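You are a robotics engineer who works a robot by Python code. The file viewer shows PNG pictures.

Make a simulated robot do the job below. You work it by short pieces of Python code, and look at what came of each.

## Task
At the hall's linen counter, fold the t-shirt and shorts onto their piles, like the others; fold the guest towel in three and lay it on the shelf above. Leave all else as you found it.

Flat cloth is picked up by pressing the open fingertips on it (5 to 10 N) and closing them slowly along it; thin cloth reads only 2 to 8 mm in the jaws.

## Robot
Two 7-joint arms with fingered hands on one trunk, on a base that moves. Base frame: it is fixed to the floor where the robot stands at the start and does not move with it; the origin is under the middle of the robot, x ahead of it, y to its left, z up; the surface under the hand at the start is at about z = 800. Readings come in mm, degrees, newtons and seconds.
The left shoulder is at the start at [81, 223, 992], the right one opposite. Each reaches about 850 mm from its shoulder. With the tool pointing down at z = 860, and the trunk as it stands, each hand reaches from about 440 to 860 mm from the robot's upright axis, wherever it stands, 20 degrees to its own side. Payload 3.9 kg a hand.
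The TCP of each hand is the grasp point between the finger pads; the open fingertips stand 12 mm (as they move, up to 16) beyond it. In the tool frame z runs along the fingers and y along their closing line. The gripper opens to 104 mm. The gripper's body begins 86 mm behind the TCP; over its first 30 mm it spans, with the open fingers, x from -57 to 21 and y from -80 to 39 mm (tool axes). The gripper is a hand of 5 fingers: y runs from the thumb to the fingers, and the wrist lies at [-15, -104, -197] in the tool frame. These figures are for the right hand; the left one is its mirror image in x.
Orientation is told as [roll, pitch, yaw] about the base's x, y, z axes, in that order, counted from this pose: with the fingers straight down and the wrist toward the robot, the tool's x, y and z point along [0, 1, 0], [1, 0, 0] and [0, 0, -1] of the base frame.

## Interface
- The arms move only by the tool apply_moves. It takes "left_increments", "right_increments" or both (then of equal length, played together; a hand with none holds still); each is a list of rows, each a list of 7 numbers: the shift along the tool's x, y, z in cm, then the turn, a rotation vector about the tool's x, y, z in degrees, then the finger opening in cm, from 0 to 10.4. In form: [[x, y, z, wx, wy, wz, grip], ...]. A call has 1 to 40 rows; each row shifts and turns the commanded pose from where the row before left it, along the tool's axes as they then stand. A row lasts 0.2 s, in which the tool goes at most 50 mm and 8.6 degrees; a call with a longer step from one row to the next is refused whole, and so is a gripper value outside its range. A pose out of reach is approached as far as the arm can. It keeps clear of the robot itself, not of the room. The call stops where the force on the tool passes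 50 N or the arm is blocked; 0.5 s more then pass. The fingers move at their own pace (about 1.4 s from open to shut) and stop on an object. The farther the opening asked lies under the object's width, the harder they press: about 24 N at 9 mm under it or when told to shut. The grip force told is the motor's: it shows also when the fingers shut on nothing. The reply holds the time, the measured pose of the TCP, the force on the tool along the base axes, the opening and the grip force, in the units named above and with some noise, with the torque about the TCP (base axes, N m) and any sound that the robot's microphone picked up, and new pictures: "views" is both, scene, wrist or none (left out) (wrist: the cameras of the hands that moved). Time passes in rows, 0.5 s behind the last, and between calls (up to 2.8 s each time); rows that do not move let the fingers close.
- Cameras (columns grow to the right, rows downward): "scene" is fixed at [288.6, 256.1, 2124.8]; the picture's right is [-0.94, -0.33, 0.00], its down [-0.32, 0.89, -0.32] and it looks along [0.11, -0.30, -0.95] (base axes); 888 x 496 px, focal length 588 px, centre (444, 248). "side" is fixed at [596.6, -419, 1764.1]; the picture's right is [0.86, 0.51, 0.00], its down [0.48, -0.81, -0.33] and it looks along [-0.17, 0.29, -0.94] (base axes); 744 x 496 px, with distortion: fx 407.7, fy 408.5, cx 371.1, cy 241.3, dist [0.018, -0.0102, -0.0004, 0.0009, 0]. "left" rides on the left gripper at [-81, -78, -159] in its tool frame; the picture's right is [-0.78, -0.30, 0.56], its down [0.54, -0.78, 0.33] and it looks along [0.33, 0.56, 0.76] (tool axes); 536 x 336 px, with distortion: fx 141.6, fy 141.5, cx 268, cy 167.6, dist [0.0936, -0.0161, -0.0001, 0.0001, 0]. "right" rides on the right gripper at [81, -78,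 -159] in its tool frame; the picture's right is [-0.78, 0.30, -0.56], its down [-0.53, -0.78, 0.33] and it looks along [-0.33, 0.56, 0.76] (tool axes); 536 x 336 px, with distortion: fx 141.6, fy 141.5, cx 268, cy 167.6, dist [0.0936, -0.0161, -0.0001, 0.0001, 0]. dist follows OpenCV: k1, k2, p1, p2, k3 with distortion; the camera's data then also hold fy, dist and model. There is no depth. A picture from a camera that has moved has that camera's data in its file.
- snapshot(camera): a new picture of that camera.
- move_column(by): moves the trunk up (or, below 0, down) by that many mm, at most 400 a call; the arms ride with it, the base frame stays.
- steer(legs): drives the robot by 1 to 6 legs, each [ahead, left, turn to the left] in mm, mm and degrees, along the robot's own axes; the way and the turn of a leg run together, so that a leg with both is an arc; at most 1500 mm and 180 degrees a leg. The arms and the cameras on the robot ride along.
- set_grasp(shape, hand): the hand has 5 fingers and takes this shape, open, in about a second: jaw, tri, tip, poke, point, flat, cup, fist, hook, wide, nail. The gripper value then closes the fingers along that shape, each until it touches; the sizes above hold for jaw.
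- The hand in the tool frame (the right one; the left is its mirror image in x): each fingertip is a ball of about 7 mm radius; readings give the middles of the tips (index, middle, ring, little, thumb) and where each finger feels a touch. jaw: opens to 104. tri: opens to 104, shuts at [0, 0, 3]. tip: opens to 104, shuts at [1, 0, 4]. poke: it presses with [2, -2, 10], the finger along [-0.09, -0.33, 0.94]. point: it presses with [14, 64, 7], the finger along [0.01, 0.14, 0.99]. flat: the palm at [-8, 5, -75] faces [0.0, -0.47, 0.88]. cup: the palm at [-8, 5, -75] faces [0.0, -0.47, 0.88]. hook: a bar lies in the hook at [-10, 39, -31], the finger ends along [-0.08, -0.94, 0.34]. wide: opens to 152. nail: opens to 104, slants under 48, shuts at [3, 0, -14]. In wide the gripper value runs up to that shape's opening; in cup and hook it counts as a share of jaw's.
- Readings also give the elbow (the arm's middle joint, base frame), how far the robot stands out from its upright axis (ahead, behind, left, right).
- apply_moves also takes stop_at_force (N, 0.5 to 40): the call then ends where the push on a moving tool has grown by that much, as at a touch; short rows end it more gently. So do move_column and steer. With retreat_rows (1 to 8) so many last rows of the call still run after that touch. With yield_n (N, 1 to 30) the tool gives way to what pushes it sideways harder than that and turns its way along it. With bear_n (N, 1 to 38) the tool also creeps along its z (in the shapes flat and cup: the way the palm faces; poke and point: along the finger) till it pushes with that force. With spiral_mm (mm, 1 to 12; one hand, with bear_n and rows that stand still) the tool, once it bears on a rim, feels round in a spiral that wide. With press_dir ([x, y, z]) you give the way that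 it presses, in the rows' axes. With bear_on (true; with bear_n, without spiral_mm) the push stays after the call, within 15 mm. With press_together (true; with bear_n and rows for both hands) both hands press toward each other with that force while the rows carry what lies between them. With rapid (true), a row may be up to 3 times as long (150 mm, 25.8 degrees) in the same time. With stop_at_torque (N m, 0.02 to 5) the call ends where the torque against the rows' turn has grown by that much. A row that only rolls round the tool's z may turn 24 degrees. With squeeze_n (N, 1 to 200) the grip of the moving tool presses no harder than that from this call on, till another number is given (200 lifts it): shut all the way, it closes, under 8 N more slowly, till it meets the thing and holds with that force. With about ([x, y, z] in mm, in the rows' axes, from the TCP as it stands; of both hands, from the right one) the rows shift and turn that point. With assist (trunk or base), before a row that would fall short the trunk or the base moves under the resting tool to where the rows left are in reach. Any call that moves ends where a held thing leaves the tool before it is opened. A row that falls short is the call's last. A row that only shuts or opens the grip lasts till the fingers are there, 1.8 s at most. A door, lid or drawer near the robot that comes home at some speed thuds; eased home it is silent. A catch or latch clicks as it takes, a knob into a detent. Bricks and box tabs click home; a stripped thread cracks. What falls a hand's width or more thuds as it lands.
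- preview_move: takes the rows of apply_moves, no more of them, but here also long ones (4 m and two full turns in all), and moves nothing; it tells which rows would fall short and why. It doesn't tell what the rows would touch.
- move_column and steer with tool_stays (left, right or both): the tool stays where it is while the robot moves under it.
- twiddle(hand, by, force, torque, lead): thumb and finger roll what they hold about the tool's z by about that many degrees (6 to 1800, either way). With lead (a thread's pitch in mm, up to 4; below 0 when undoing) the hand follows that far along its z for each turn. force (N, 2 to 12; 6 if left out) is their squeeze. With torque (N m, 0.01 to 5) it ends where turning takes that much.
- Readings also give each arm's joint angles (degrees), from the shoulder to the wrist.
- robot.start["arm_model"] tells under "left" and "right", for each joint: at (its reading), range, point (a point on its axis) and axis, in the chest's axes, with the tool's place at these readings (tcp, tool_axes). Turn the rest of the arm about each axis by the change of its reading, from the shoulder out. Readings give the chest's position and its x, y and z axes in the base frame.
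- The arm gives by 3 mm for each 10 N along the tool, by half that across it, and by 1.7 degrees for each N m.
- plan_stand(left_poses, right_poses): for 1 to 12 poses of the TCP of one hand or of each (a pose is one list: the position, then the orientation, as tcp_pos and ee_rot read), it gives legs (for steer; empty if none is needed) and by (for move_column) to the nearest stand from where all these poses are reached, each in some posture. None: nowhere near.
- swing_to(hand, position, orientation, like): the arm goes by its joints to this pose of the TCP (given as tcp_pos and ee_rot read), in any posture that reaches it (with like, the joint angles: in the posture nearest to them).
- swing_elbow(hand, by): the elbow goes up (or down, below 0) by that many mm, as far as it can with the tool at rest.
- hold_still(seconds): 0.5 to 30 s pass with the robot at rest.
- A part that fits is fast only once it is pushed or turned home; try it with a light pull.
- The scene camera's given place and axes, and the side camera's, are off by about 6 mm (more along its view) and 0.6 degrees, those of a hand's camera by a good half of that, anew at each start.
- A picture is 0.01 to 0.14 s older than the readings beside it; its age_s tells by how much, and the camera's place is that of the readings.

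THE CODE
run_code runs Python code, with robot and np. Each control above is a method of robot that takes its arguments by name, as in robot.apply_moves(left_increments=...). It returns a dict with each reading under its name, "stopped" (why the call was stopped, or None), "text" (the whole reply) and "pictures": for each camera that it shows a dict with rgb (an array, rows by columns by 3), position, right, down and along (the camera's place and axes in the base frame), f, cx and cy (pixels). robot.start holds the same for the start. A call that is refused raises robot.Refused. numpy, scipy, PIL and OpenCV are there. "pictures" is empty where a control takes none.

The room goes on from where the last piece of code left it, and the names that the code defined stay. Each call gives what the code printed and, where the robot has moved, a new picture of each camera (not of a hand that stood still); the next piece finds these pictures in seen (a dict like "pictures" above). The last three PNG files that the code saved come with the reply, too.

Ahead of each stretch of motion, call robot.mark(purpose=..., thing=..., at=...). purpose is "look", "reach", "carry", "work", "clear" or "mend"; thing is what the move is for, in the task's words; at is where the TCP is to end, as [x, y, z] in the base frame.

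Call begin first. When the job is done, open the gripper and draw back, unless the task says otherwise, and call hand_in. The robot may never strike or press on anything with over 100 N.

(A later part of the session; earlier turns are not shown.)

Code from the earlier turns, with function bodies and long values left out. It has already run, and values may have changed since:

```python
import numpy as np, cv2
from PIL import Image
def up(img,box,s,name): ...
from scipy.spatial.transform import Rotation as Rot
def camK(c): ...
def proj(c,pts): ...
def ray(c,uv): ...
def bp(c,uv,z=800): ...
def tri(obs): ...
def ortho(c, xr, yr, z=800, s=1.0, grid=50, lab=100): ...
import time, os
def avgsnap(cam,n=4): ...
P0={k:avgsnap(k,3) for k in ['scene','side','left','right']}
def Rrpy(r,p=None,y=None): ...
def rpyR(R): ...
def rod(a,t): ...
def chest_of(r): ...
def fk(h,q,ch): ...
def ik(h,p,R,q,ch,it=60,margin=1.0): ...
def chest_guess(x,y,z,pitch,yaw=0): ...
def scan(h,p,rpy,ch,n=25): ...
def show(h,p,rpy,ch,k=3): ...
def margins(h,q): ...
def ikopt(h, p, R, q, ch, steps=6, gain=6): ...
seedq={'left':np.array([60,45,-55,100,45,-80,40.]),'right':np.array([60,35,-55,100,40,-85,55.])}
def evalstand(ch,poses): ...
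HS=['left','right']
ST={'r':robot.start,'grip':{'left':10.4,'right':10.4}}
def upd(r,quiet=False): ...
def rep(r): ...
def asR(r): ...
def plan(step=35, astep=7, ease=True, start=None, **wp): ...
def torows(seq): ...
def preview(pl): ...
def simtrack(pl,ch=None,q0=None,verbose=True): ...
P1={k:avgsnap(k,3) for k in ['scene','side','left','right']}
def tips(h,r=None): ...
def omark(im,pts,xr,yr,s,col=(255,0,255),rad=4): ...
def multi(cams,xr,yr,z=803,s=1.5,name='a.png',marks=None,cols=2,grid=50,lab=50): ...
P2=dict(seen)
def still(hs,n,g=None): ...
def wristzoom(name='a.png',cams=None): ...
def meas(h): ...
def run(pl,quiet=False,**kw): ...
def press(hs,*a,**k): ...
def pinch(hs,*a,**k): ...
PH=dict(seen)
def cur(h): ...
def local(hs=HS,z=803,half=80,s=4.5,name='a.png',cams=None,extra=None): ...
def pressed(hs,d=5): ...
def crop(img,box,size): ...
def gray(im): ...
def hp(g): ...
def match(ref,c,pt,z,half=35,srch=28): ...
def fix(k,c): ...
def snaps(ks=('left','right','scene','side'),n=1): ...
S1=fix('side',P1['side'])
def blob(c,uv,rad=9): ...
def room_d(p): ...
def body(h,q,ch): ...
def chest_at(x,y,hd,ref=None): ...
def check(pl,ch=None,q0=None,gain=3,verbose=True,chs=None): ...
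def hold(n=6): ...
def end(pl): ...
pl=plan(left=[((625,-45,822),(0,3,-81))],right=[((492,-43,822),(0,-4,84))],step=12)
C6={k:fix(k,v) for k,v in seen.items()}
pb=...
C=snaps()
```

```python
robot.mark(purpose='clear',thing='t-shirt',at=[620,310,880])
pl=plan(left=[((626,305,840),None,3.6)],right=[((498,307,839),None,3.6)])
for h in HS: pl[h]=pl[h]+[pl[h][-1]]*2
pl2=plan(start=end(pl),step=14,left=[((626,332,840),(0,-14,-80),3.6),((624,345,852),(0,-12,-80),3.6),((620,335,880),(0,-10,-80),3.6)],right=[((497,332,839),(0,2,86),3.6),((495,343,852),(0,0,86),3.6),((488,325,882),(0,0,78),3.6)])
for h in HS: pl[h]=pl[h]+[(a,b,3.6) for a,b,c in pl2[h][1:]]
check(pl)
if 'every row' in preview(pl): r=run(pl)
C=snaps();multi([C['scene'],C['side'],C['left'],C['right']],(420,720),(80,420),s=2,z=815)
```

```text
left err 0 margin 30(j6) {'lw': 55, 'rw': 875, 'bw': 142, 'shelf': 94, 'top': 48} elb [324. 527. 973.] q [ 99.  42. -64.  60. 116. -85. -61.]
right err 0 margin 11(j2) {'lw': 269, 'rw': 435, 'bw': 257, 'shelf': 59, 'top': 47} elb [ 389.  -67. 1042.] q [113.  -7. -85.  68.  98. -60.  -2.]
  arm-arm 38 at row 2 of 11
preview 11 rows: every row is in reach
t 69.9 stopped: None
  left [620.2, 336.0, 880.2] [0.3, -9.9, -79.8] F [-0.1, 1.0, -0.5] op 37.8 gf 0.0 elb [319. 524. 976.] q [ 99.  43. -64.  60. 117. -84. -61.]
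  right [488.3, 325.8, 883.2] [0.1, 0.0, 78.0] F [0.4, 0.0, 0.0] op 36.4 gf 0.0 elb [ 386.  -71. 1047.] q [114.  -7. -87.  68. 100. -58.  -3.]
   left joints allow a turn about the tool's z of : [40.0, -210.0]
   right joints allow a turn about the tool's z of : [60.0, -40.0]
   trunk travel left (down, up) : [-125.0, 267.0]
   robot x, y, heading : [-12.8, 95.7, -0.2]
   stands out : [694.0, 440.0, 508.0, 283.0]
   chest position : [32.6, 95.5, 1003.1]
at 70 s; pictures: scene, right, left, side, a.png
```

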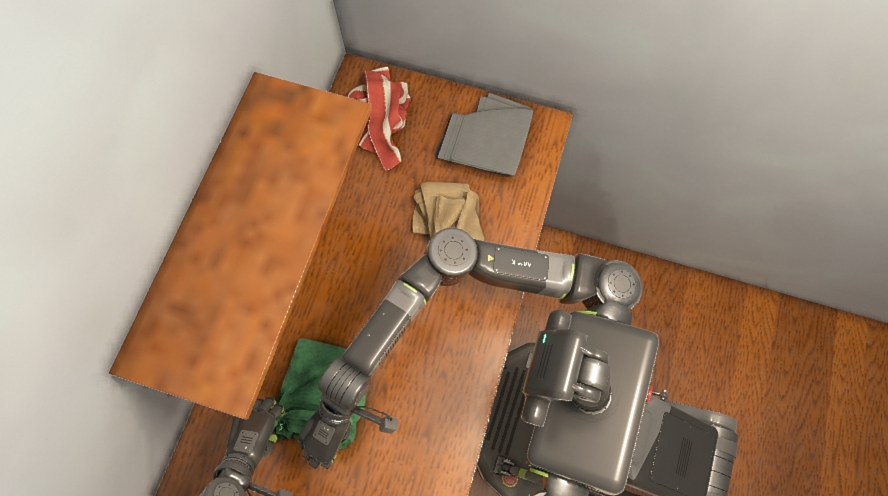

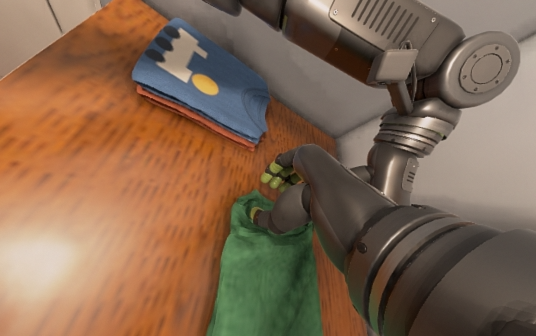

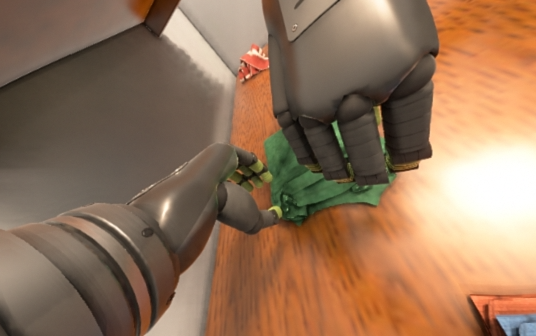

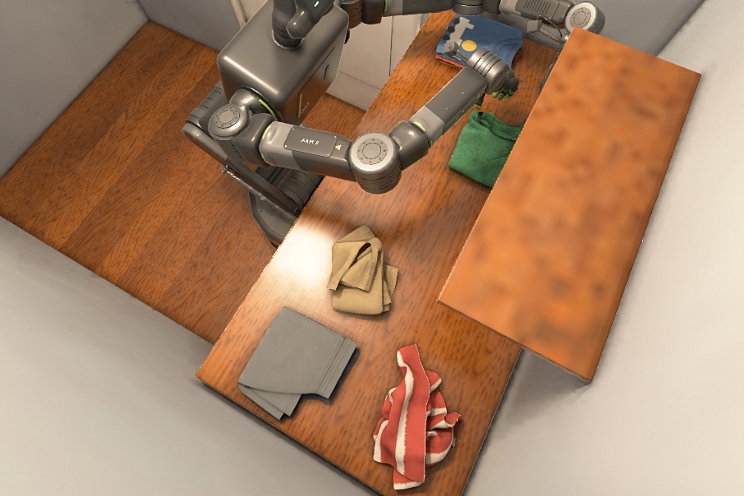

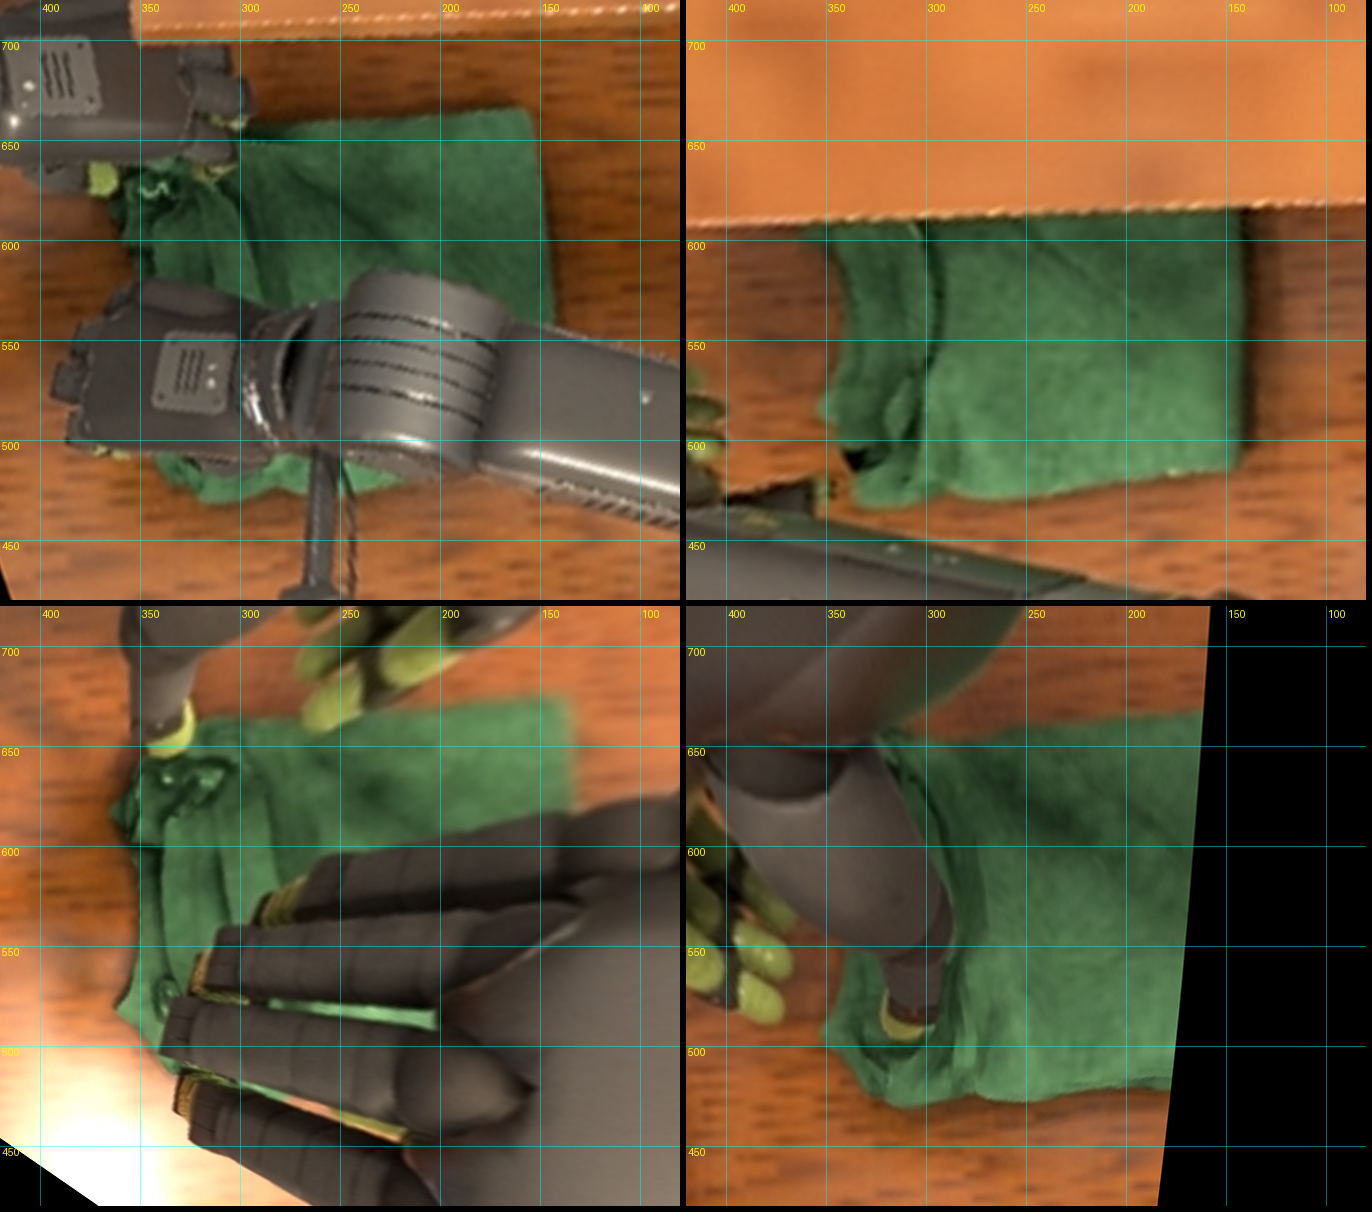

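```python
C7=C
out=Image.new('RGB',(1600,1280))
out.paste(crop(P2['left']['rgb'],(100,70,260,198),(800,640)),(0,0))
out.paste(crop(C7['right']['rgb'],(270,70,430,198),(800,640)),(800,0))
out.paste(crop(PH['left']['rgb'],(160,90,320,218),(800,640)),(0,640))
out.paste(crop(PH['right']['rgb'],(0,0,160,128),(800,640)),(800,640))
out.save('a.png')
```

```text
at 70 s; pictures: a.png
```

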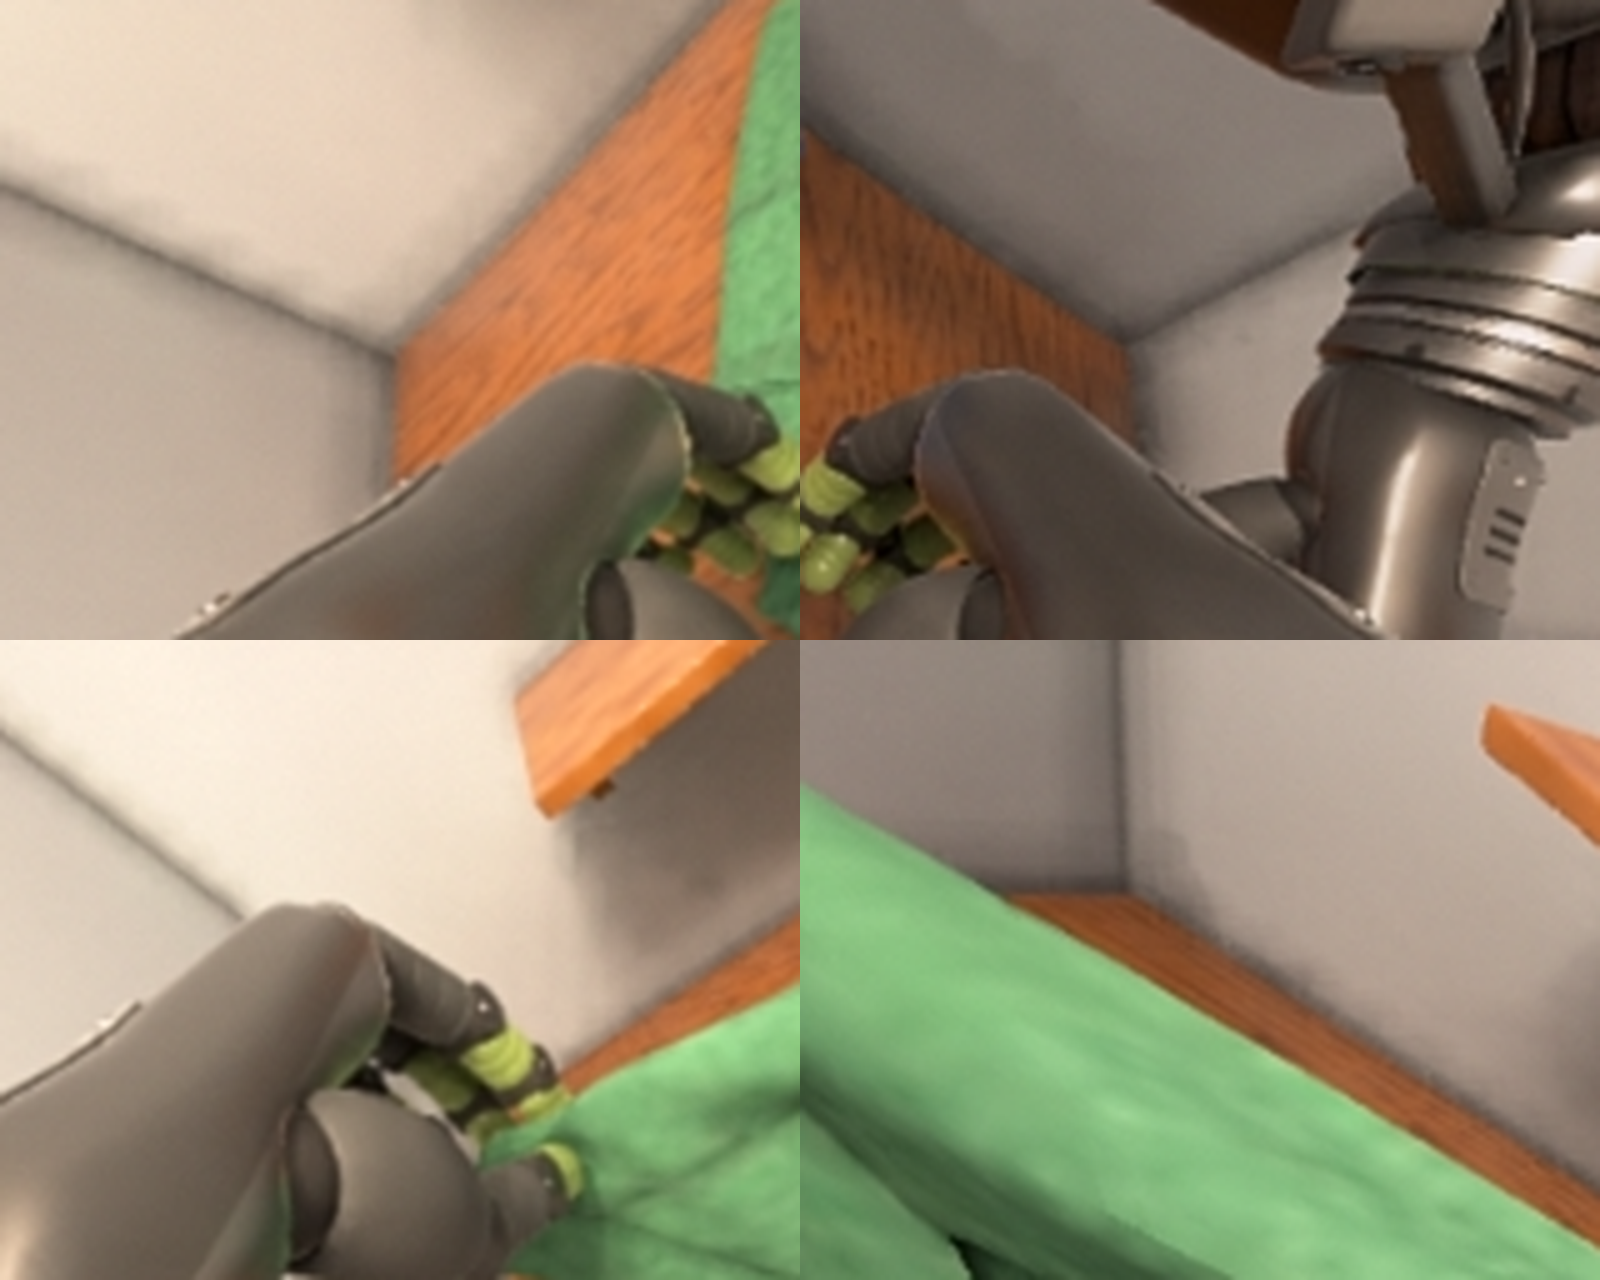

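```python
o=[(P2['left'],(100+394/5-.5,70+355/5-.5)),(C7['right'],(270+328/5-.5,70+345/5-.5)),(PH['right'],(326/5-.5,254/5-.5))]
print(tri(o),[bp(c,uv,800).round() for c,uv in o])
o=[(PH['left'],(160+535/5-.5,90+160/5-.5)),(PH['right'],(690/5-.5,65/5-.5)),(P1['left'],(36,130)),(fix('scene',P0['scene']),(247,418)),(S1,(575,26))]
print('shelf front-left top',tri(o),tri(o[:3]))
print('counter left edge',bp(PH['left'],[(266,300),(267,335)],800))
```

```text
(array([810.96145135, 660.7918429 , 802.29631474]), [3.5549802254155125, 3.8956983741870506, 2.0862814055116417]) [array([821., 673., 800.]), array([808., 657., 800.]), array([817., 664., 800.])]
shelf front-left top (array([ 595.34496623,  326.78192417, 1158.30607827]), [3.630559505653718, 5.030399074173286, 2.5180912961577007, 4.939480418122782, 1.9321034200125715]) (array([ 599.94410201,  328.27546407, 1157.68358004]), [2.6600704611904598, 3.7906115576750463, 3.631360011659443])
counter left edge [[284.20063195 643.37848005 800.        ]
 [215.55469899 643.15646679 800.        ]]
at 70 s; pictures: none, as the robot has not moved
```

```python
_rd0=room_d
def room_d(p):
    d=_rd0(p);d['lw']=d['lw']-14;d['rw']=d['rw']-10;return d
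def selfmotion(h,p,R,ch,q,span=14,step=8):
    q,e,pts=ik(h,p,R,q,ch,it=80);out=[]
    if e>1.5:
        q,e,pts=ik(h,p,R,seedq[h],ch,it=80)
        if e>1.5:return []
    out.append(q)
    for sg in (1,-1):
        qq=q.copy();n0=None
        for k in range(span):
            pp,RR,pts,ax=fk(h,qq,ch);n=np.linalg.svd(np.r_[np.cross(ax,pp-pts).T,200*ax.T])[2][-1]
            if n0 is None: n=n*sg*np.sign(n[2])
            elif n@n0<0:n=-n
            n0=n;q2,e,_=ik(h,p,R,qq+n*step,ch,it=10)
            if e>1.5 or np.abs(q2-qq).max()<1:break
            qq=q2;out.append(qq)
    return out
def best(h,p,rpy,ch,q=None):
    o=selfmotion(h,np.array(p,float),asR(rpy),ch,seedq[h] if q is None else q);res=[]
    for q in o:
        P,r=body(h,q,ch);d={k:(v-r)[11:].min() for k,v in room_d(P).items()};m=margins(h,q).min()
        res.append((min(m*2,min(d.values())),m,min(d.values()),q))
    return max(res,key=lambda a:a[0]) if res else (-99,0,0,None)
t=time.time()
for hd in (10,25,40):
  for bx in (-60,-130,-200):
    for by in (20,90,160):
        ch=chest_at(bx,by,hd);s=[]
        for h,p,r_ in [('left',(480,578,1065),(10,-15,12)),('left',(295,571,852),(10,0,12)),('right',(485,459,1065),(10,-15,48)),('right',(300,452,852),(10,0,48))]:
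            b=best(h,p,r_,ch);s.append(b)
        if min(b[0] for b in s)>-20: print(bx,by,hd,['%d/%d'%(b[1],b[2]) for b in s])
print(time.time()-t)
```

```text
-60 90 10 ['4/20', '5/24', '6/114', '6/164']
-60 20 25 ['24/49', '10/26', '15/114', '13/150']
-60 90 25 ['14/27', '1/-16', '30/115', '25/144']
-130 90 25 ['25/48', '3/19', '27/114', '29/167']
-200 160 25 ['23/47', '4/41', '34/114', '43/159']
-60 20 40 ['24/48', '18/33', '40/105', '33/128']
-60 90 40 ['27/48', '4/21', '41/81', '32/107']
-130 90 40 ['5/49', '12/28', '45/115', '39/134']
-130 160 40 ['16/33', '4/18', '44/115', '25/67']
8.642804145812988
at 70 s; pictures: none, as the robot has not moved
```

```python
def pair(c,rot,z,pitch=0,roll=0,sep=119,yl=-78,yr=-45,g=None):
    d=np.array([np.cos(np.radians(rot+3)),np.sin(np.radians(rot+3))])*sep/2
    return ((c[0]+d[0],c[1]+d[1],z),(roll,pitch,yl+rot),g),((c[0]-d[0],c[1]-d[1],z),(roll,pitch,yr+rot),g)
def two(*ps): return dict(left=[p[0] for p in ps],right=[p[1] for p in ps])
def between(a,b,n=8): return [chest_at(*(np.array(a)+(np.array(b)-np.array(a))*f)) for f in np.linspace(1/n,1,n)]
def holdat(e,n=8): return {h:[(*e[h],0)]*(n+1) for h in e}
b0=ST['r']['robot x, y, heading']
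pa=plan(left=[((622,250,872),(0,-4,-78),4.6),((621,172,845),(0,3,-78),4.6)],right=[((480,235,885),(0,0,15),4.6),((502,165,845),(0,3,-45),4.6)])
Q1=check(pa)
for H,rotH,b1 in [((465,340),50,(-60,30,38)),((450,300),45,(-60,30,38))]:
    print('----',H,b1)
    pb=plan(start=end(pa),**two(pair((550,175),0,865,-8),pair((490,215),15,970,-18,3),pair(H,rotH,1070,-20,6)))
    Q=check(pb,q0=Q1)
    Q=check(holdat(end(pb)),q0=Q,chs=between(b0,b1))
    pc=plan(start=end(pb),**two(pair((478,450),75,1075,-18,10),pair((485,519),90,1062,-15,10),pair((400,516),90,950,-6,10),pair((300,511),90,856,0,10)))
    Q=check(pc,chest_at(*b1),Q)
```

```text
left err 0 margin 31(j6) {'lw': 42, 'rw': 703, 'bw': 147, 'shelf': 0, 'top': 55} elb [375. 442. 994.] q [104.  26. -78.  66. 106. -74. -39.]
right err 0 margin 16(j2) {'lw': 276, 'rw': 409, 'bw': 275, 'shelf': 63, 'top': 55} elb [ 365.  -66. 1123.] q [ 130.   -7. -108.   83.   92.  -95.  129.]
  arm-arm -3 at row 19 of 20
---- (465, 340) (-60, 30, 38)
left err 0 margin 32(j4) {'lw': -60, 'rw': 706, 'bw': 152, 'shelf': 7, 'top': 59} elb [ 182.  626. 1031.] q [119.  72. -61. 111.  91. -74.  15.]
right err 0 margin 9(j2) {'lw': 276, 'rw': 424, 'bw': 290, 'shelf': 128, 'top': 59} elb [ 305.  -58. 1211.] q [147.  -9. -84.  90.  75. -89.  97.]
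  arm-arm -1 at row 9 of 13
left err 0 margin 34(j2) {'lw': -53, 'rw': 816, 'bw': 282, 'shelf': 76, 'top': 162} elb [  89.  486. 1071.] q [117.  11. -65.  57.  97. -64. -19.]
right err 0 margin 15(j6) {'lw': 276, 'rw': 423, 'bw': 368, 'shelf': 128, 'top': 151} elb [ 378.  -40. 1215.] q [ 151.   22. -102.  103.   77. -100.  106.]
  arm-arm 8 at row 7 of 8
left err 0 margin 35(j2) {'lw': -28, 'rw': 816, 'bw': 284, 'shelf': 81, 'top': 66} elb [ -96.  583. 1009.] q [108.  49. -84. 101.  69. -69.  26.]
right err 0 margin 17(j6) {'lw': 155, 'rw': 455, 'bw': 269, 'shelf': 69, 'top': 65} elb [ 415.   80. 1052.] q [115.   9. -92.  95.  65. -74.  88.]
  arm-arm -3 at row 15 of 16
---- (450, 300) (-60, 30, 38)
left err 0 margin 30(j4) {'lw': -53, 'rw': 706, 'bw': 152, 'shelf': 7, 'top': 59} elb [ 197.  619. 1037.] q [120.  69. -61. 114.  92. -73.  17.]
right err 0 margin 9(j2) {'lw': 300, 'rw': 424, 'bw': 290, 'shelf': 128, 'top': 60} elb [ 295.  -79. 1227.] q [150.  -5. -84.  97.  78. -93. 104.]
  arm-arm 0 at row 0 of 12
left err 0 margin 33(j2) {'lw': -46, 'rw': 816, 'bw': 293, 'shelf': 64, 'top': 166} elb [  90.  485. 1071.] q [117.  10. -65.  63.  99. -63. -17.]
right err 0 margin 11(j6) {'lw': 300, 'rw': 423, 'bw': 393, 'shelf': 153, 'top': 151} elb [ 365.  -58. 1232.] q [ 156.   23. -104.  109.   83. -104.  113.]
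  arm-arm 8 at row 7 of 8
left err 0 margin 34(j2) {'lw': -28, 'rw': 816, 'bw': 293, 'shelf': 71, 'top': 66} elb [ -96.  583. 1010.] q [109.  49. -85. 101.  70. -68.  26.]
right err 0 margin 13(j6) {'lw': 155, 'rw': 455, 'bw': 269, 'shelf': 69, 'top': 65} elb [ 415.   80. 1052.] q [115.   9. -92.  95.  65. -74.  88.]
  arm-arm -3 at row 16 of 17
at 70 s; pictures: none, as the robot has not moved
```

```python
YR=-22
def pr(*a,**k): return pair(*a,yr=YR,**k)
pa=plan(left=[((620,250,868),(0,-8,-78),4.6),((621,172,842),(0,0,-78),4.6)],right=[((480,235,885),(0,0,25),4.6),((502,165,842),(0,0,YR),4.6)])
Q1=check(pa)
for H,rotH,b1 in [((475,170),10,(-40,-10,40)),((470,200),15,(-30,0,42))]:
    print('----',H,b1)
    pb=plan(start=end(pa),**two(pr((545,170),0,862,-8),pr((495,170),4,960,-18,3),pr(H,rotH,1070,-20,4)))
    Q=check(pb,q0=Q1)
    Q=check(holdat(end(pb)),q0=Q,chs=between(b0,b1))
    pc=plan(start=end(pb),**two(pr((455,370),55,1075,-18,8),pr((485,519),90,1062,-15,10),pr((400,516),90,950,-6,10),pr((300,511),90,856,0,10)))
    Q=check(pc,chest_at(*b1),Q)
```

```text
left err 0 margin 31(j6) {'lw': 42, 'rw': 706, 'bw': 148, 'shelf': 10, 'top': 54} elb [372. 450. 983.] q [102.  27. -76.  67. 106. -72. -40.]
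right err 0 margin 17(j2) {'lw': 276, 'rw': 396, 'bw': 275, 'shelf': 63, 'top': 54} elb [ 376. -104. 1110.] q [ 126.   -1. -104.   94.   77.  -90.  116.]
  arm-arm 28 at row 16 of 17
---- (475, 170) (-40, -10, 40)
left err 0 margin 44(j6) {'lw': 35, 'rw': 709, 'bw': 155, 'shelf': 6, 'top': 59} elb [ 317.  530. 1045.] q [115.  43. -61.  93. 109. -68. -12.]
right err 0 margin 15(j1) {'lw': 347, 'rw': 388, 'bw': 289, 'shelf': 149, 'top': 59} elb [ 280. -138. 1244.] q [155.   5. -89. 107.  85. -99. 110.]
  arm-arm 30 at row 0 of 10
left err 16 margin 1(j2) {'lw': 53, 'rw': 742, 'bw': 246, 'shelf': 6, 'top': 165} elb [ 176.  284. 1114.] q [127. -22. -58.   3. 123. -88. -69.]
right err 0 margin 4(j6) {'lw': 369, 'rw': 389, 'bw': 390, 'shelf': 150, 'top': 143} elb [ 365. -115. 1255.] q [ 165.   25. -110.  114.   94. -111.  122.]
  arm-arm 20 at row 7 of 8
left err 120 margin 1(j2) {'lw': -75, 'rw': 772, 'bw': 254, 'shelf': 14, 'top': 70} elb [ 111.  439. 1053.] q [112.   5. -19.   3.  32. -90. -36.]
right err 0 margin 4(j6) {'lw': 145, 'rw': 409, 'bw': 264, 'shelf': 61, 'top': 65} elb [ 434.   61. 1030.] q [111.   9. -88.  86.  72. -63.  59.]
  arm-arm 13 at row 1 of 22
---- (470, 200) (-30, 0, 42)
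left err 0 margin 44(j6) {'lw': 14, 'rw': 709, 'bw': 155, 'shelf': 10, 'top': 59} elb [ 294.  554. 1042.] q [115.  49. -61.  97. 108. -68.  -9.]
right err 0 margin 17(j1) {'lw': 347, 'rw': 399, 'bw': 289, 'shelf': 151, 'top': 59} elb [ 287. -126. 1239.] q [153.   3. -87. 105.  83. -97. 108.]
  arm-arm 30 at row 0 of 10
left err 0 margin 1(j2) {'lw': 26, 'rw': 777, 'bw': 251, 'shelf': 11, 'top': 166} elb [ 178.  303. 1108.] q [126. -22. -60.   9. 123. -86. -64.]
right err 0 margin 4(j6) {'lw': 354, 'rw': 401, 'bw': 389, 'shelf': 152, 'top': 139} elb [ 381.  -96. 1252.] q [ 164.   26. -108.  116.   94. -111.  121.]
  arm-arm 18 at row 7 of 8
left err 0 margin 8(j2) {'lw': 6, 'rw': 779, 'bw': 254, 'shelf': 14, 'top': 66} elb [-101.  549. 1015.] q [110.  48. -87.  97.  73. -65.  20.]
right err 0 margin 5(j6) {'lw': 145, 'rw': 428, 'bw': 264, 'shelf': 62, 'top': 65} elb [ 453.   70. 1032.] q [111.  12. -88.  92.  70. -65.  63.]
  arm-arm 12 at row 20 of 21
at 70 s; pictures: none, as the robot has not moved
```

```python
def leg_to(x,y,hd):
    x0,y0,h0=ST['r']['robot x, y, heading'];th=np.radians(hd-h0)
    d=Rot.from_euler('z',-h0,degrees=True).as_matrix()[:2,:2]@np.array([x-x0,y-y0])
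    if abs(th)>1e-4: d=np.linalg.solve(np.array([[np.sin(th),np.cos(th)-1],[1-np.cos(th),np.sin(th)]])/th,d)
    return [round(float(d[0]),1),round(float(d[1]),1),round(float(hd-h0),1)]
def ride(e,a,b):
    Rz=Rot.from_euler('z',b[2]-a[2],degrees=True).as_matrix()
    return {h:(Rz@(p-[a[0],a[1],0])+[b[0],b[1],0],Rz@R) for h,(p,R) in e.items()}
def rideplan(e,a,b,n=8):
    bs=[np.array(a)+(np.array(b)-np.array(a))*f for f in np.linspace(0,1,n+1)]
    return {h:[(*ride(e,a,x)[h],0) for x in bs] for h in e}
for H,rotH,b1 in [((478,140),5,(-35,-5,40))]:
    pb=plan(start=end(pa),**two(pr((548,168),0,860,-14),pr((497,155),2,950,-24,0),pr(H,rotH,1070,-24,0)))
    Q=check(pb,q0=Q1)
    rp=rideplan(end(pb),b0,b1);Q=check(rp,q0=Q,chs=between(b0,b1),gain=0)
    print({h:(v[0].round(),rpyR(v[1]).round()) for h,v in end(rp).items()})
    pc=plan(start=end(rp),**two(pr((440,475),76,1075,-18,6),pr((485,519),90,1060,-15,8),pr((400,516),90,950,-6,8),pr((300,511),90,856,0,8)))
    Q=check(pc,chest_at(*b1),Q)
    P,r_=body('left',Q['left'],chest_at(*b1));print((room_d(P)['lw']-r_).round())
    P2_,r2=body('right',Q['right'],chest_at(*b1));D=np.linalg.norm(P[:,None]-P2_[None],axis=2)-r_[:,None]-r2[None];print(np.unravel_index(D.argmin(),D.shape),D.min())
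```

```text
left err 0 margin 44(j6) {'lw': 46, 'rw': 709, 'bw': 152, 'shelf': 0, 'top': 55} elb [ 338.  506. 1031.] q [111.  38. -59.  88. 113. -67. -17.]
right err 0 margin 12(j6) {'lw': 342, 'rw': 396, 'bw': 285, 'shelf': 152, 'top': 55} elb [ 266. -130. 1256.] q [ 158.    4.  -93.  107.   87. -103.  112.]
  arm-arm 30 at row 0 of 11
left err 0 margin 48(j6) {'lw': 9, 'rw': 749, 'bw': 249, 'shelf': 9, 'top': 155} elb [ -32.  535. 1031.] q [111.  38. -59.  88. 113. -67. -17.]
right err 0 margin 12(j6) {'lw': 292, 'rw': 408, 'bw': 399, 'shelf': 159, 'top': 142} elb [ 323.    2. 1256.] q [ 158.    4.  -93.  107.   87. -103.  112.]
  arm-arm 59 at row 7 of 8
{'left': (array([ 351.,  390., 1070.]), array([  0., -24., -33.])), 'right': (array([ 272.,  301., 1070.]), array([ -0., -24.,  23.]))}
left err 0 margin 39(j2) {'lw': 7, 'rw': 777, 'bw': 300, 'shelf': 198, 'top': 67} elb [-101.  547. 1003.] q [107.  51. -82.  97.  74. -66.  18.]
right err 0 margin 13(j6) {'lw': 144, 'rw': 426, 'bw': 266, 'shelf': 66, 'top': 66} elb [ 437.   67. 1035.] q [112.   8. -89.  88.  71. -65.  60.]
  arm-arm 14 at row 17 of 18
[ 64.  18.  66.  21.  70.  62.  30.  47.  53. 165. 132.  35.  63.  29.
  37.  46.   7. 352. 238. 123.]
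(np.int64(9), np.int64(9)) 13.645574942678643
at 70 s; pictures: none, as the robot has not moved
```

```python
def Rw(lean,pitch,yaw): return Rot.from_euler('x',lean,degrees=True).as_matrix()@Rrpy(0,pitch,yaw)
def pr(c,rot,z,pl_,yl,pr_,yr,lean=0,sep=116,g=None):
    d=np.array([np.cos(np.radians(rot+3)),np.sin(np.radians(rot+3))])*sep/2
    return ((c[0]+d[0],c[1]+d[1],z),Rw(lean,pl_,yl),g),((c[0]-d[0],c[1]-d[1],z),Rw(lean,pr_,yr),g)
pa=plan(left=[((620,250,868),(0,-8,-78),4.6),((622,170,845),(0,3,-78),4.6)],right=[((492,240,882),(0,0,68),4.6),((505,163,845),(0,-4,60),4.6)])
Q1=check(pa)
b1=(-35,-5,40)
pb=plan(start=end(pa),**two(pr((538,166),0,858,-14,-78,-6,60),pr((488,155),2,950,-24,-76,-14,52),pr((474,140),5,1070,-24,-73,-20,40)))
Q=check(pb,q0=Q1)
rp=rideplan(end(pb),b0,b1);Q=check(rp,q0=Q,chs=between(b0,b1),gain=0)
pc=plan(start=end(rp),**two(pr((440,475),76,1075,-18,-2,-20,85,5),pr((485,520),90,1060,-15,12,-18,90,8),pr((400,517),90,950,-6,12,-8,105,8),pr((300,513),90,856,0,12,0,120,8)))
Q=check(pc,chest_at(*b1),Q)
```

```text
left err 0 margin 32(j6) {'lw': 43, 'rw': 701, 'bw': 148, 'shelf': 4, 'top': 55} elb [376. 440. 990.] q [103.  25. -77.  65. 104. -75. -39.]
right err 0 margin 18(j2) {'lw': 284, 'rw': 283, 'bw': 261, 'shelf': 61, 'top': 58} elb [ 377. -238. 1026.] q [111.  23. -90. 101.  81. -53.  23.]
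  arm-arm 27 at row 4 of 7
left err 0 margin 42(j6) {'lw': 40, 'rw': 704, 'bw': 152, 'shelf': 6, 'top': 57} elb [ 336.  509. 1031.] q [111.  38. -58.  90. 113. -67. -16.]
right err 0 margin 21(j4) {'lw': 442, 'rw': 246, 'bw': 264, 'shelf': 109, 'top': 59} elb [ 329. -274. 1130.] q [131.  30. -70. 120.  79. -74.  60.]
  arm-arm 26 at row 1 of 11
left err 0 margin 48(j6) {'lw': 7, 'rw': 748, 'bw': 254, 'shelf': 14, 'top': 154} elb [ -35.  536. 1031.] q [111.  38. -58.  90. 113. -67. -16.]
right err 0 margin 24(j4) {'lw': 313, 'rw': 267, 'bw': 304, 'shelf': 64, 'top': 142} elb [ 465.  -67. 1130.] q [131.  30. -70. 120.  79. -74.  60.]
  arm-arm 46 at row 2 of 8
left err 0 margin 41(j2) {'lw': 6, 'rw': 777, 'bw': 303, 'shelf': 198, 'top': 67} elb [-107.  548. 1000.] q [106.  52. -82.  98.  73. -65.  18.]
right err 0 margin 26(j4) {'lw': 130, 'rw': 426, 'bw': 258, 'shelf': 20, 'top': 70} elb [447.  58. 985.] q [102.  10. -78.  80.  91. -57. -13.]
  arm-arm 26 at row 17 of 18
at 70 s; pictures: none, as the robot has not moved
```

```python
robot.mark(purpose='reach',thing='folded t-shirt',at=[622,170,815])
pa=plan(step=28,left=[((616,260,862),(0,-14,-79),4.6),((620,172,843),(0,-3,-79),4.6)],right=[((492,240,878),(0,0,68),4.6),((504,164,845),(0,-4,60),4.6)])
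check(pa)
if 'every row' in preview(pa): r=run(pa)
local(z=810)
```

```text
left err 0 margin 32(j6) {'lw': 41, 'rw': 710, 'bw': 149, 'shelf': 17, 'top': 56} elb [368. 456. 973.] q [100.  28. -73.  68. 106. -72. -42.]
right err 0 margin 18(j2) {'lw': 281, 'rw': 284, 'bw': 263, 'shelf': 60, 'top': 58} elb [ 378. -238. 1022.] q [110.  23. -89. 102.  81. -53.  23.]
  arm-arm 25 at row 6 of 9
preview 9 rows: every row is in reach
t 72.1 stopped: None
  left [620.6, 171.1, 844.6] [-0.1, -3.0, -79.4] F [-0.6, 0.6, -0.2] op 45.9 gf 0.0 elb [368. 458. 974.] q [100.  28. -73.  68. 107. -72. -42.]
  right [503.6, 161.4, 846.1] [0.1, -4.2, 60.3] F [0.3, 0.5, -0.1] op 44.8 gf 0.1 elb [ 373. -240. 1046.] q [115.  23. -95. 102.  84. -48.  24.]
   left joints allow a turn about the tool's z of : [50.0, -190.0]
   right joints allow a turn about the tool's z of : [170.0, -140.0]
   trunk travel left (down, up) : [-125.0, 267.0]
   robot x, y, heading : [-12.8, 95.7, -0.2]
   stands out : [696.0, 440.0, 438.0, 394.0]
   chest position : [33.8, 94.7, 1001.8]
at 72 s; pictures: scene, right, left, side, a.png
```

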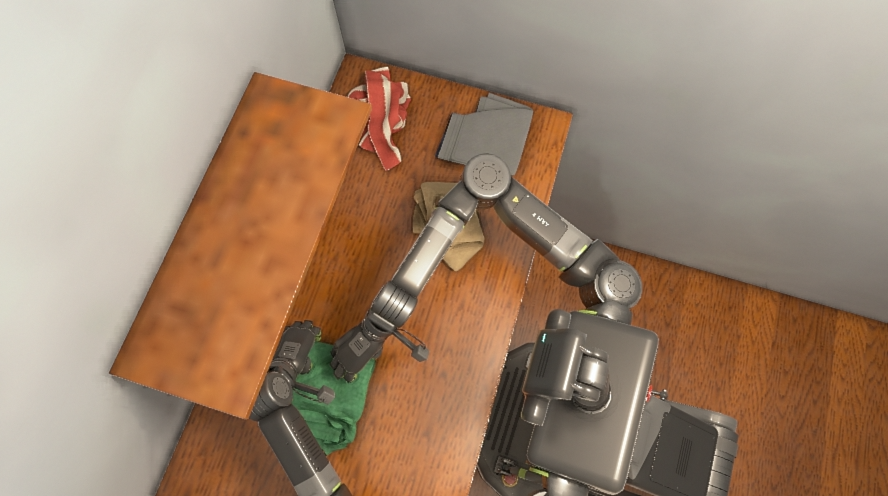

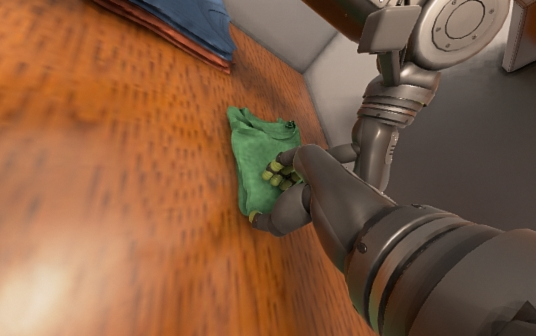

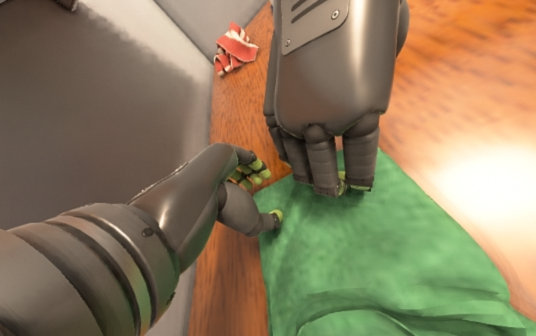

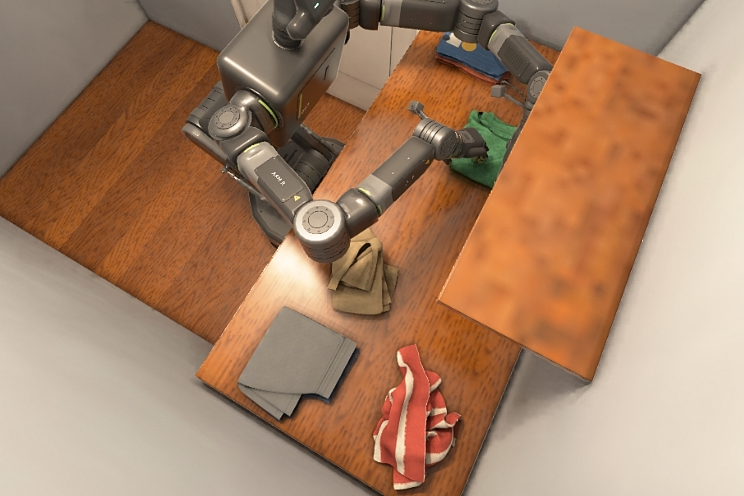

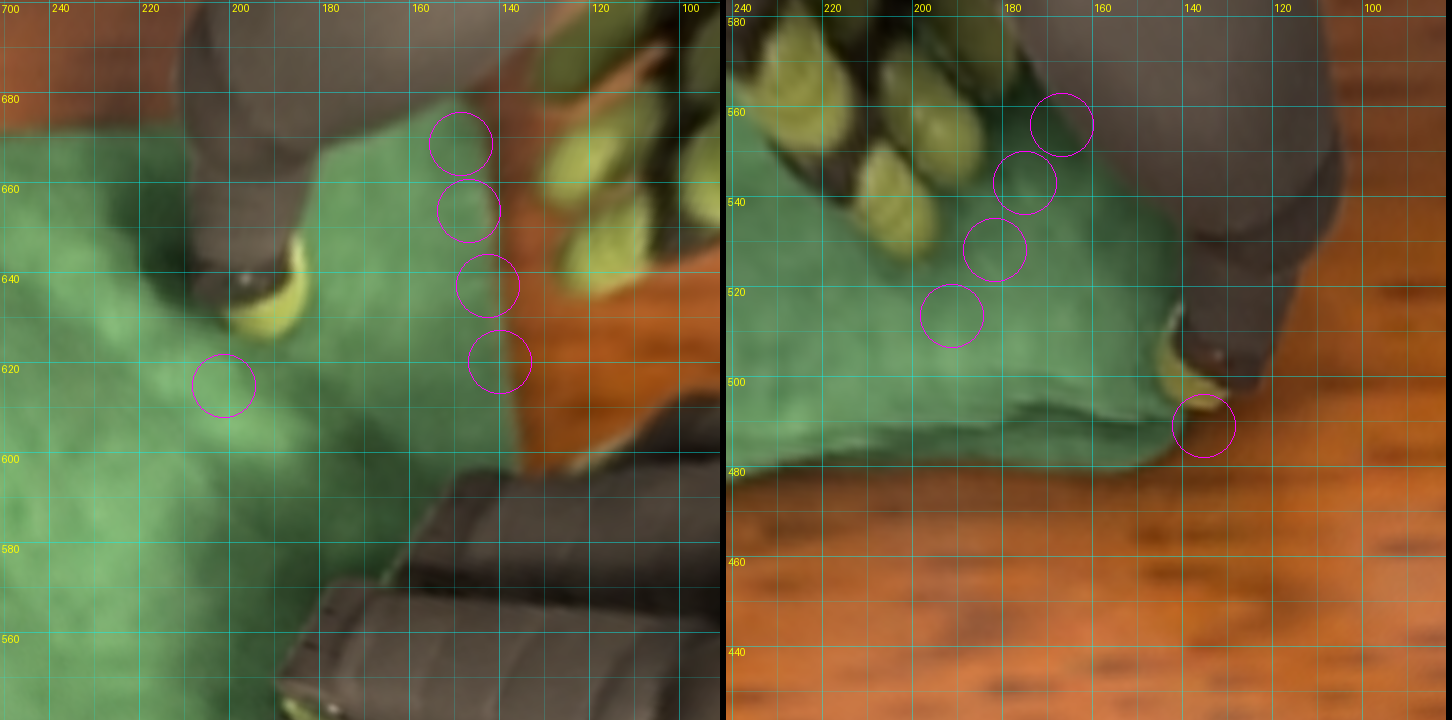

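```python
pl=plan(left=[((622,163,836),(0,2,-82)),((622,163,822),(0,4,-82))],right=[((505,159,836),(0,-5,60)),((505,159,822),(0,-5,60))],step=12)
r=run(pl,quiet=True)
r=pinch(HS,7,0.5,pre=5,post=2)
wristzoom(cams=snaps(HS))
```

```text
t 79.5 stopped: None
  left [621.6, 164.9, 815.8] [0.1, 3.8, -81.8] F [-1.8, 0.6, 8.1] op 12.1 gf 24.1 elb [380. 432. 976.] q [101.  24. -78.  64. 105. -74. -44.]
  right [507.0, 161.2, 818.3] [-0.3, -5.3, 60.0] F [2.4, 1.6, 8.6] op 12.3 gf 23.8 elb [ 374. -242. 1028.] q [112.  24. -97. 103.  78. -45.  26.]
   left_mean force : [-0.95, 0.37, 6.32]
   right_mean force : [0.75, 1.07, 6.09]
   left joints allow a turn about the tool's z of : [40.0, -180.0]
   right joints allow a turn about the tool's z of : [160.0, -120.0]
   trunk travel left (down, up) : [-125.0, 267.0]
   robot x, y, heading : [-12.8, 95.7, -0.2]
   stands out : [698.0, 440.0, 413.0, 398.0]
   chest position : [31.9, 93.9, 1002.1]
at 80 s; pictures: scene, right, left, side, a.png
```

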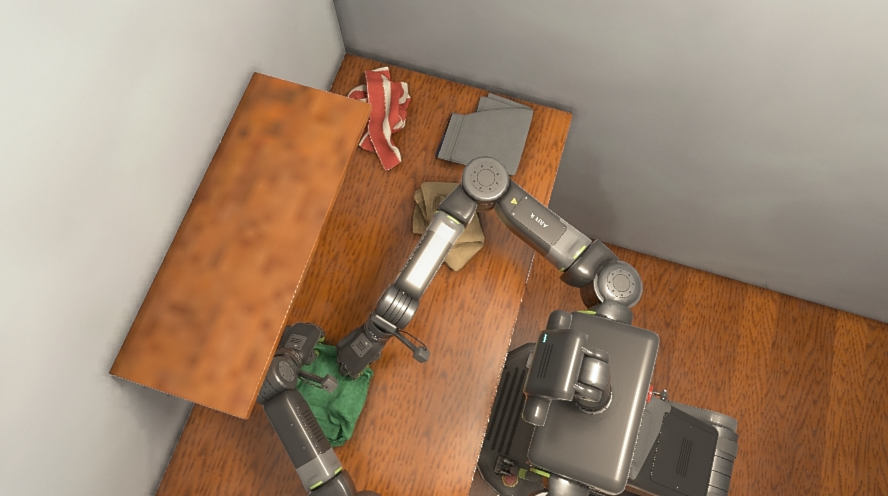

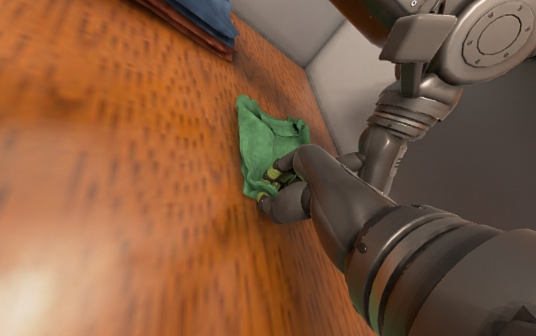

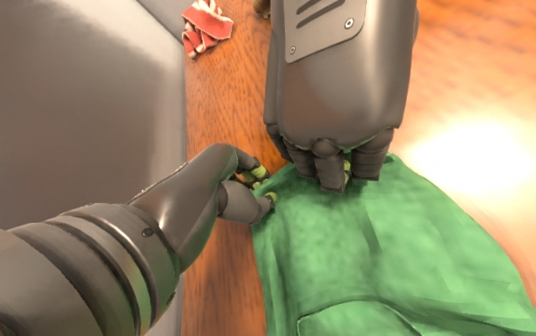

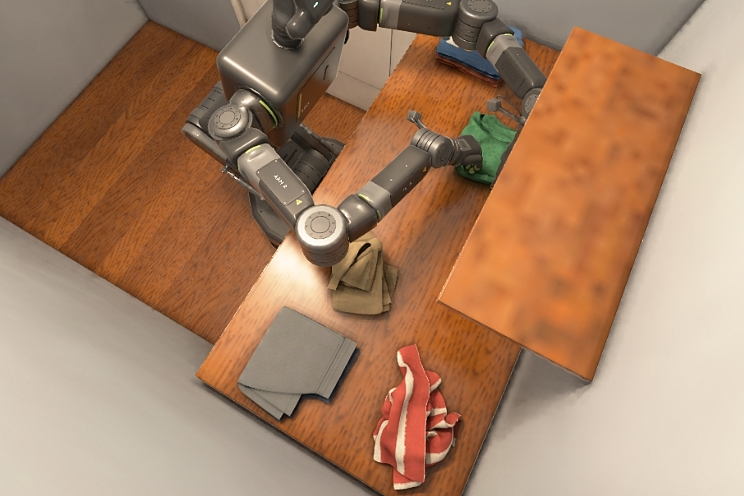

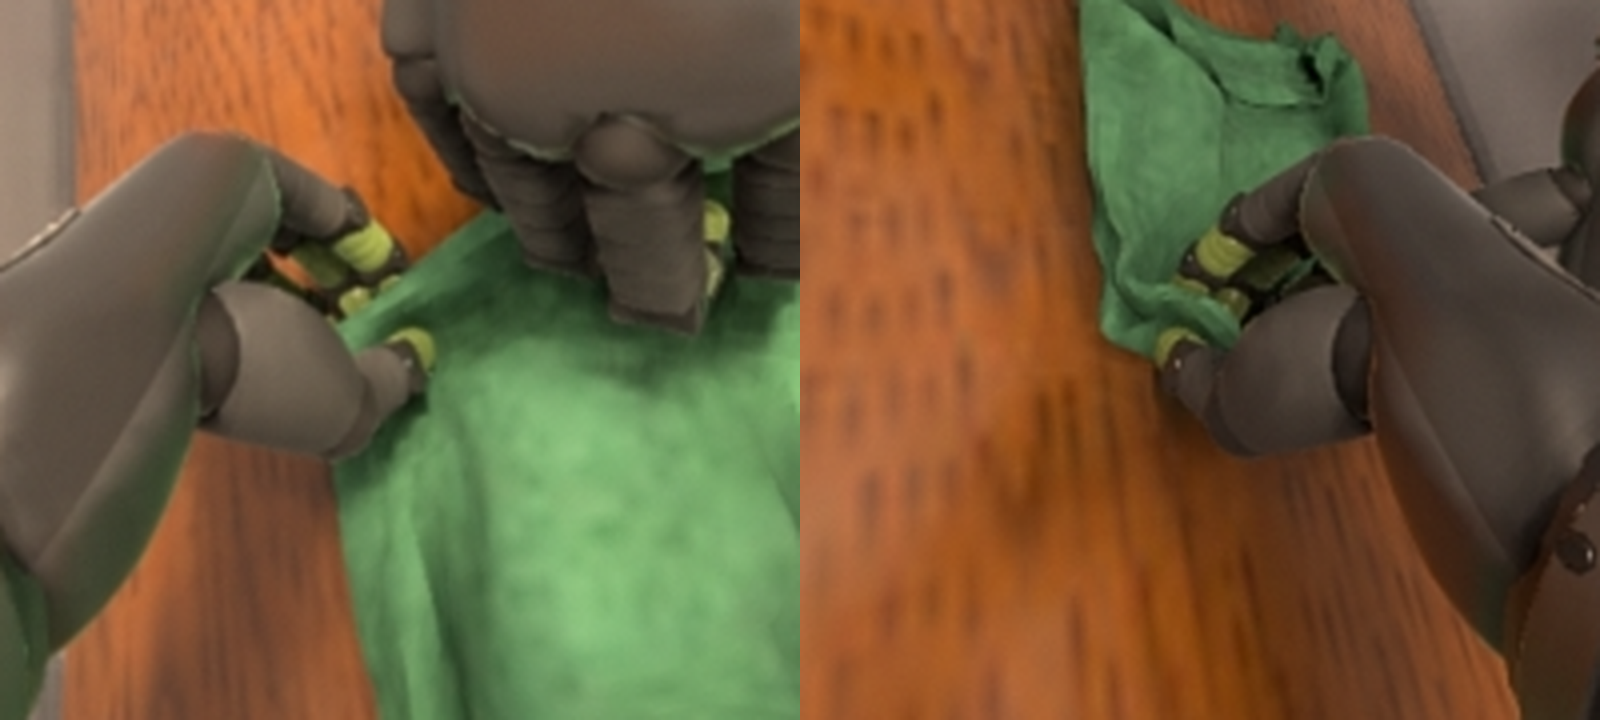

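```python
robot.mark(purpose='carry',thing='folded t-shirt',at=[358,571,856])
pb=plan(start=pressed(HS),step=26,**two(pr((558,164),-1,838,-4,-81,-6,60,sep=115),pr((532,166),0,872,-16,-79,-8,58,sep=115),pr((488,158),2,955,-24,-76,-14,52,sep=115),pr((474,142),5,1062,-24,-73,-20,42,sep=115)))
check(pb)
if 'every row' in preview(pb): r=run(pb)
```

```text
left err 0 margin 42(j6) {'lw': 40, 'rw': 698, 'bw': 147, 'shelf': 6, 'top': 30} elb [ 333.  511. 1025.] q [110.  39. -58.  90. 113. -66. -17.]
right err 0 margin 22(j4) {'lw': 444, 'rw': 246, 'bw': 262, 'shelf': 119, 'top': 35} elb [ 330. -277. 1125.] q [130.  30. -71. 120.  79. -72.  58.]
  arm-arm 25 at row 0 of 13
preview 13 rows: every row is in reach
t 82.6 stopped: None
  left [528.2, 151.8, 1063.1] [-0.2, -23.7, -73.3] F [-3.5, -1.2, -0.1] op 7.2 gf 24.4 elb [ 328.  515. 1031.] q [111.  40. -60.  91. 115. -66. -17.]
  right [416.2, 135.0, 1063.2] [0.0, -19.7, 41.9] F [3.7, 2.1, 0.7] op 7.1 gf 24.8 elb [ 310. -282. 1160.] q [138.  32. -79. 120.  83. -65.  60.]
   left joints allow a turn about the tool's z of : [80.0, -200.0]
   right joints allow a turn about the tool's z of : [150.0, -200.0]
   trunk travel left (down, up) : [-125.0, 267.0]
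   robot x, y, heading : [-12.8, 95.7, -0.2]
   stands out : [601.0, 440.0, 499.0, 444.0]
   chest position : [32.3, 95.3, 1002.7]
at 83 s; pictures: scene, right, left, side
```

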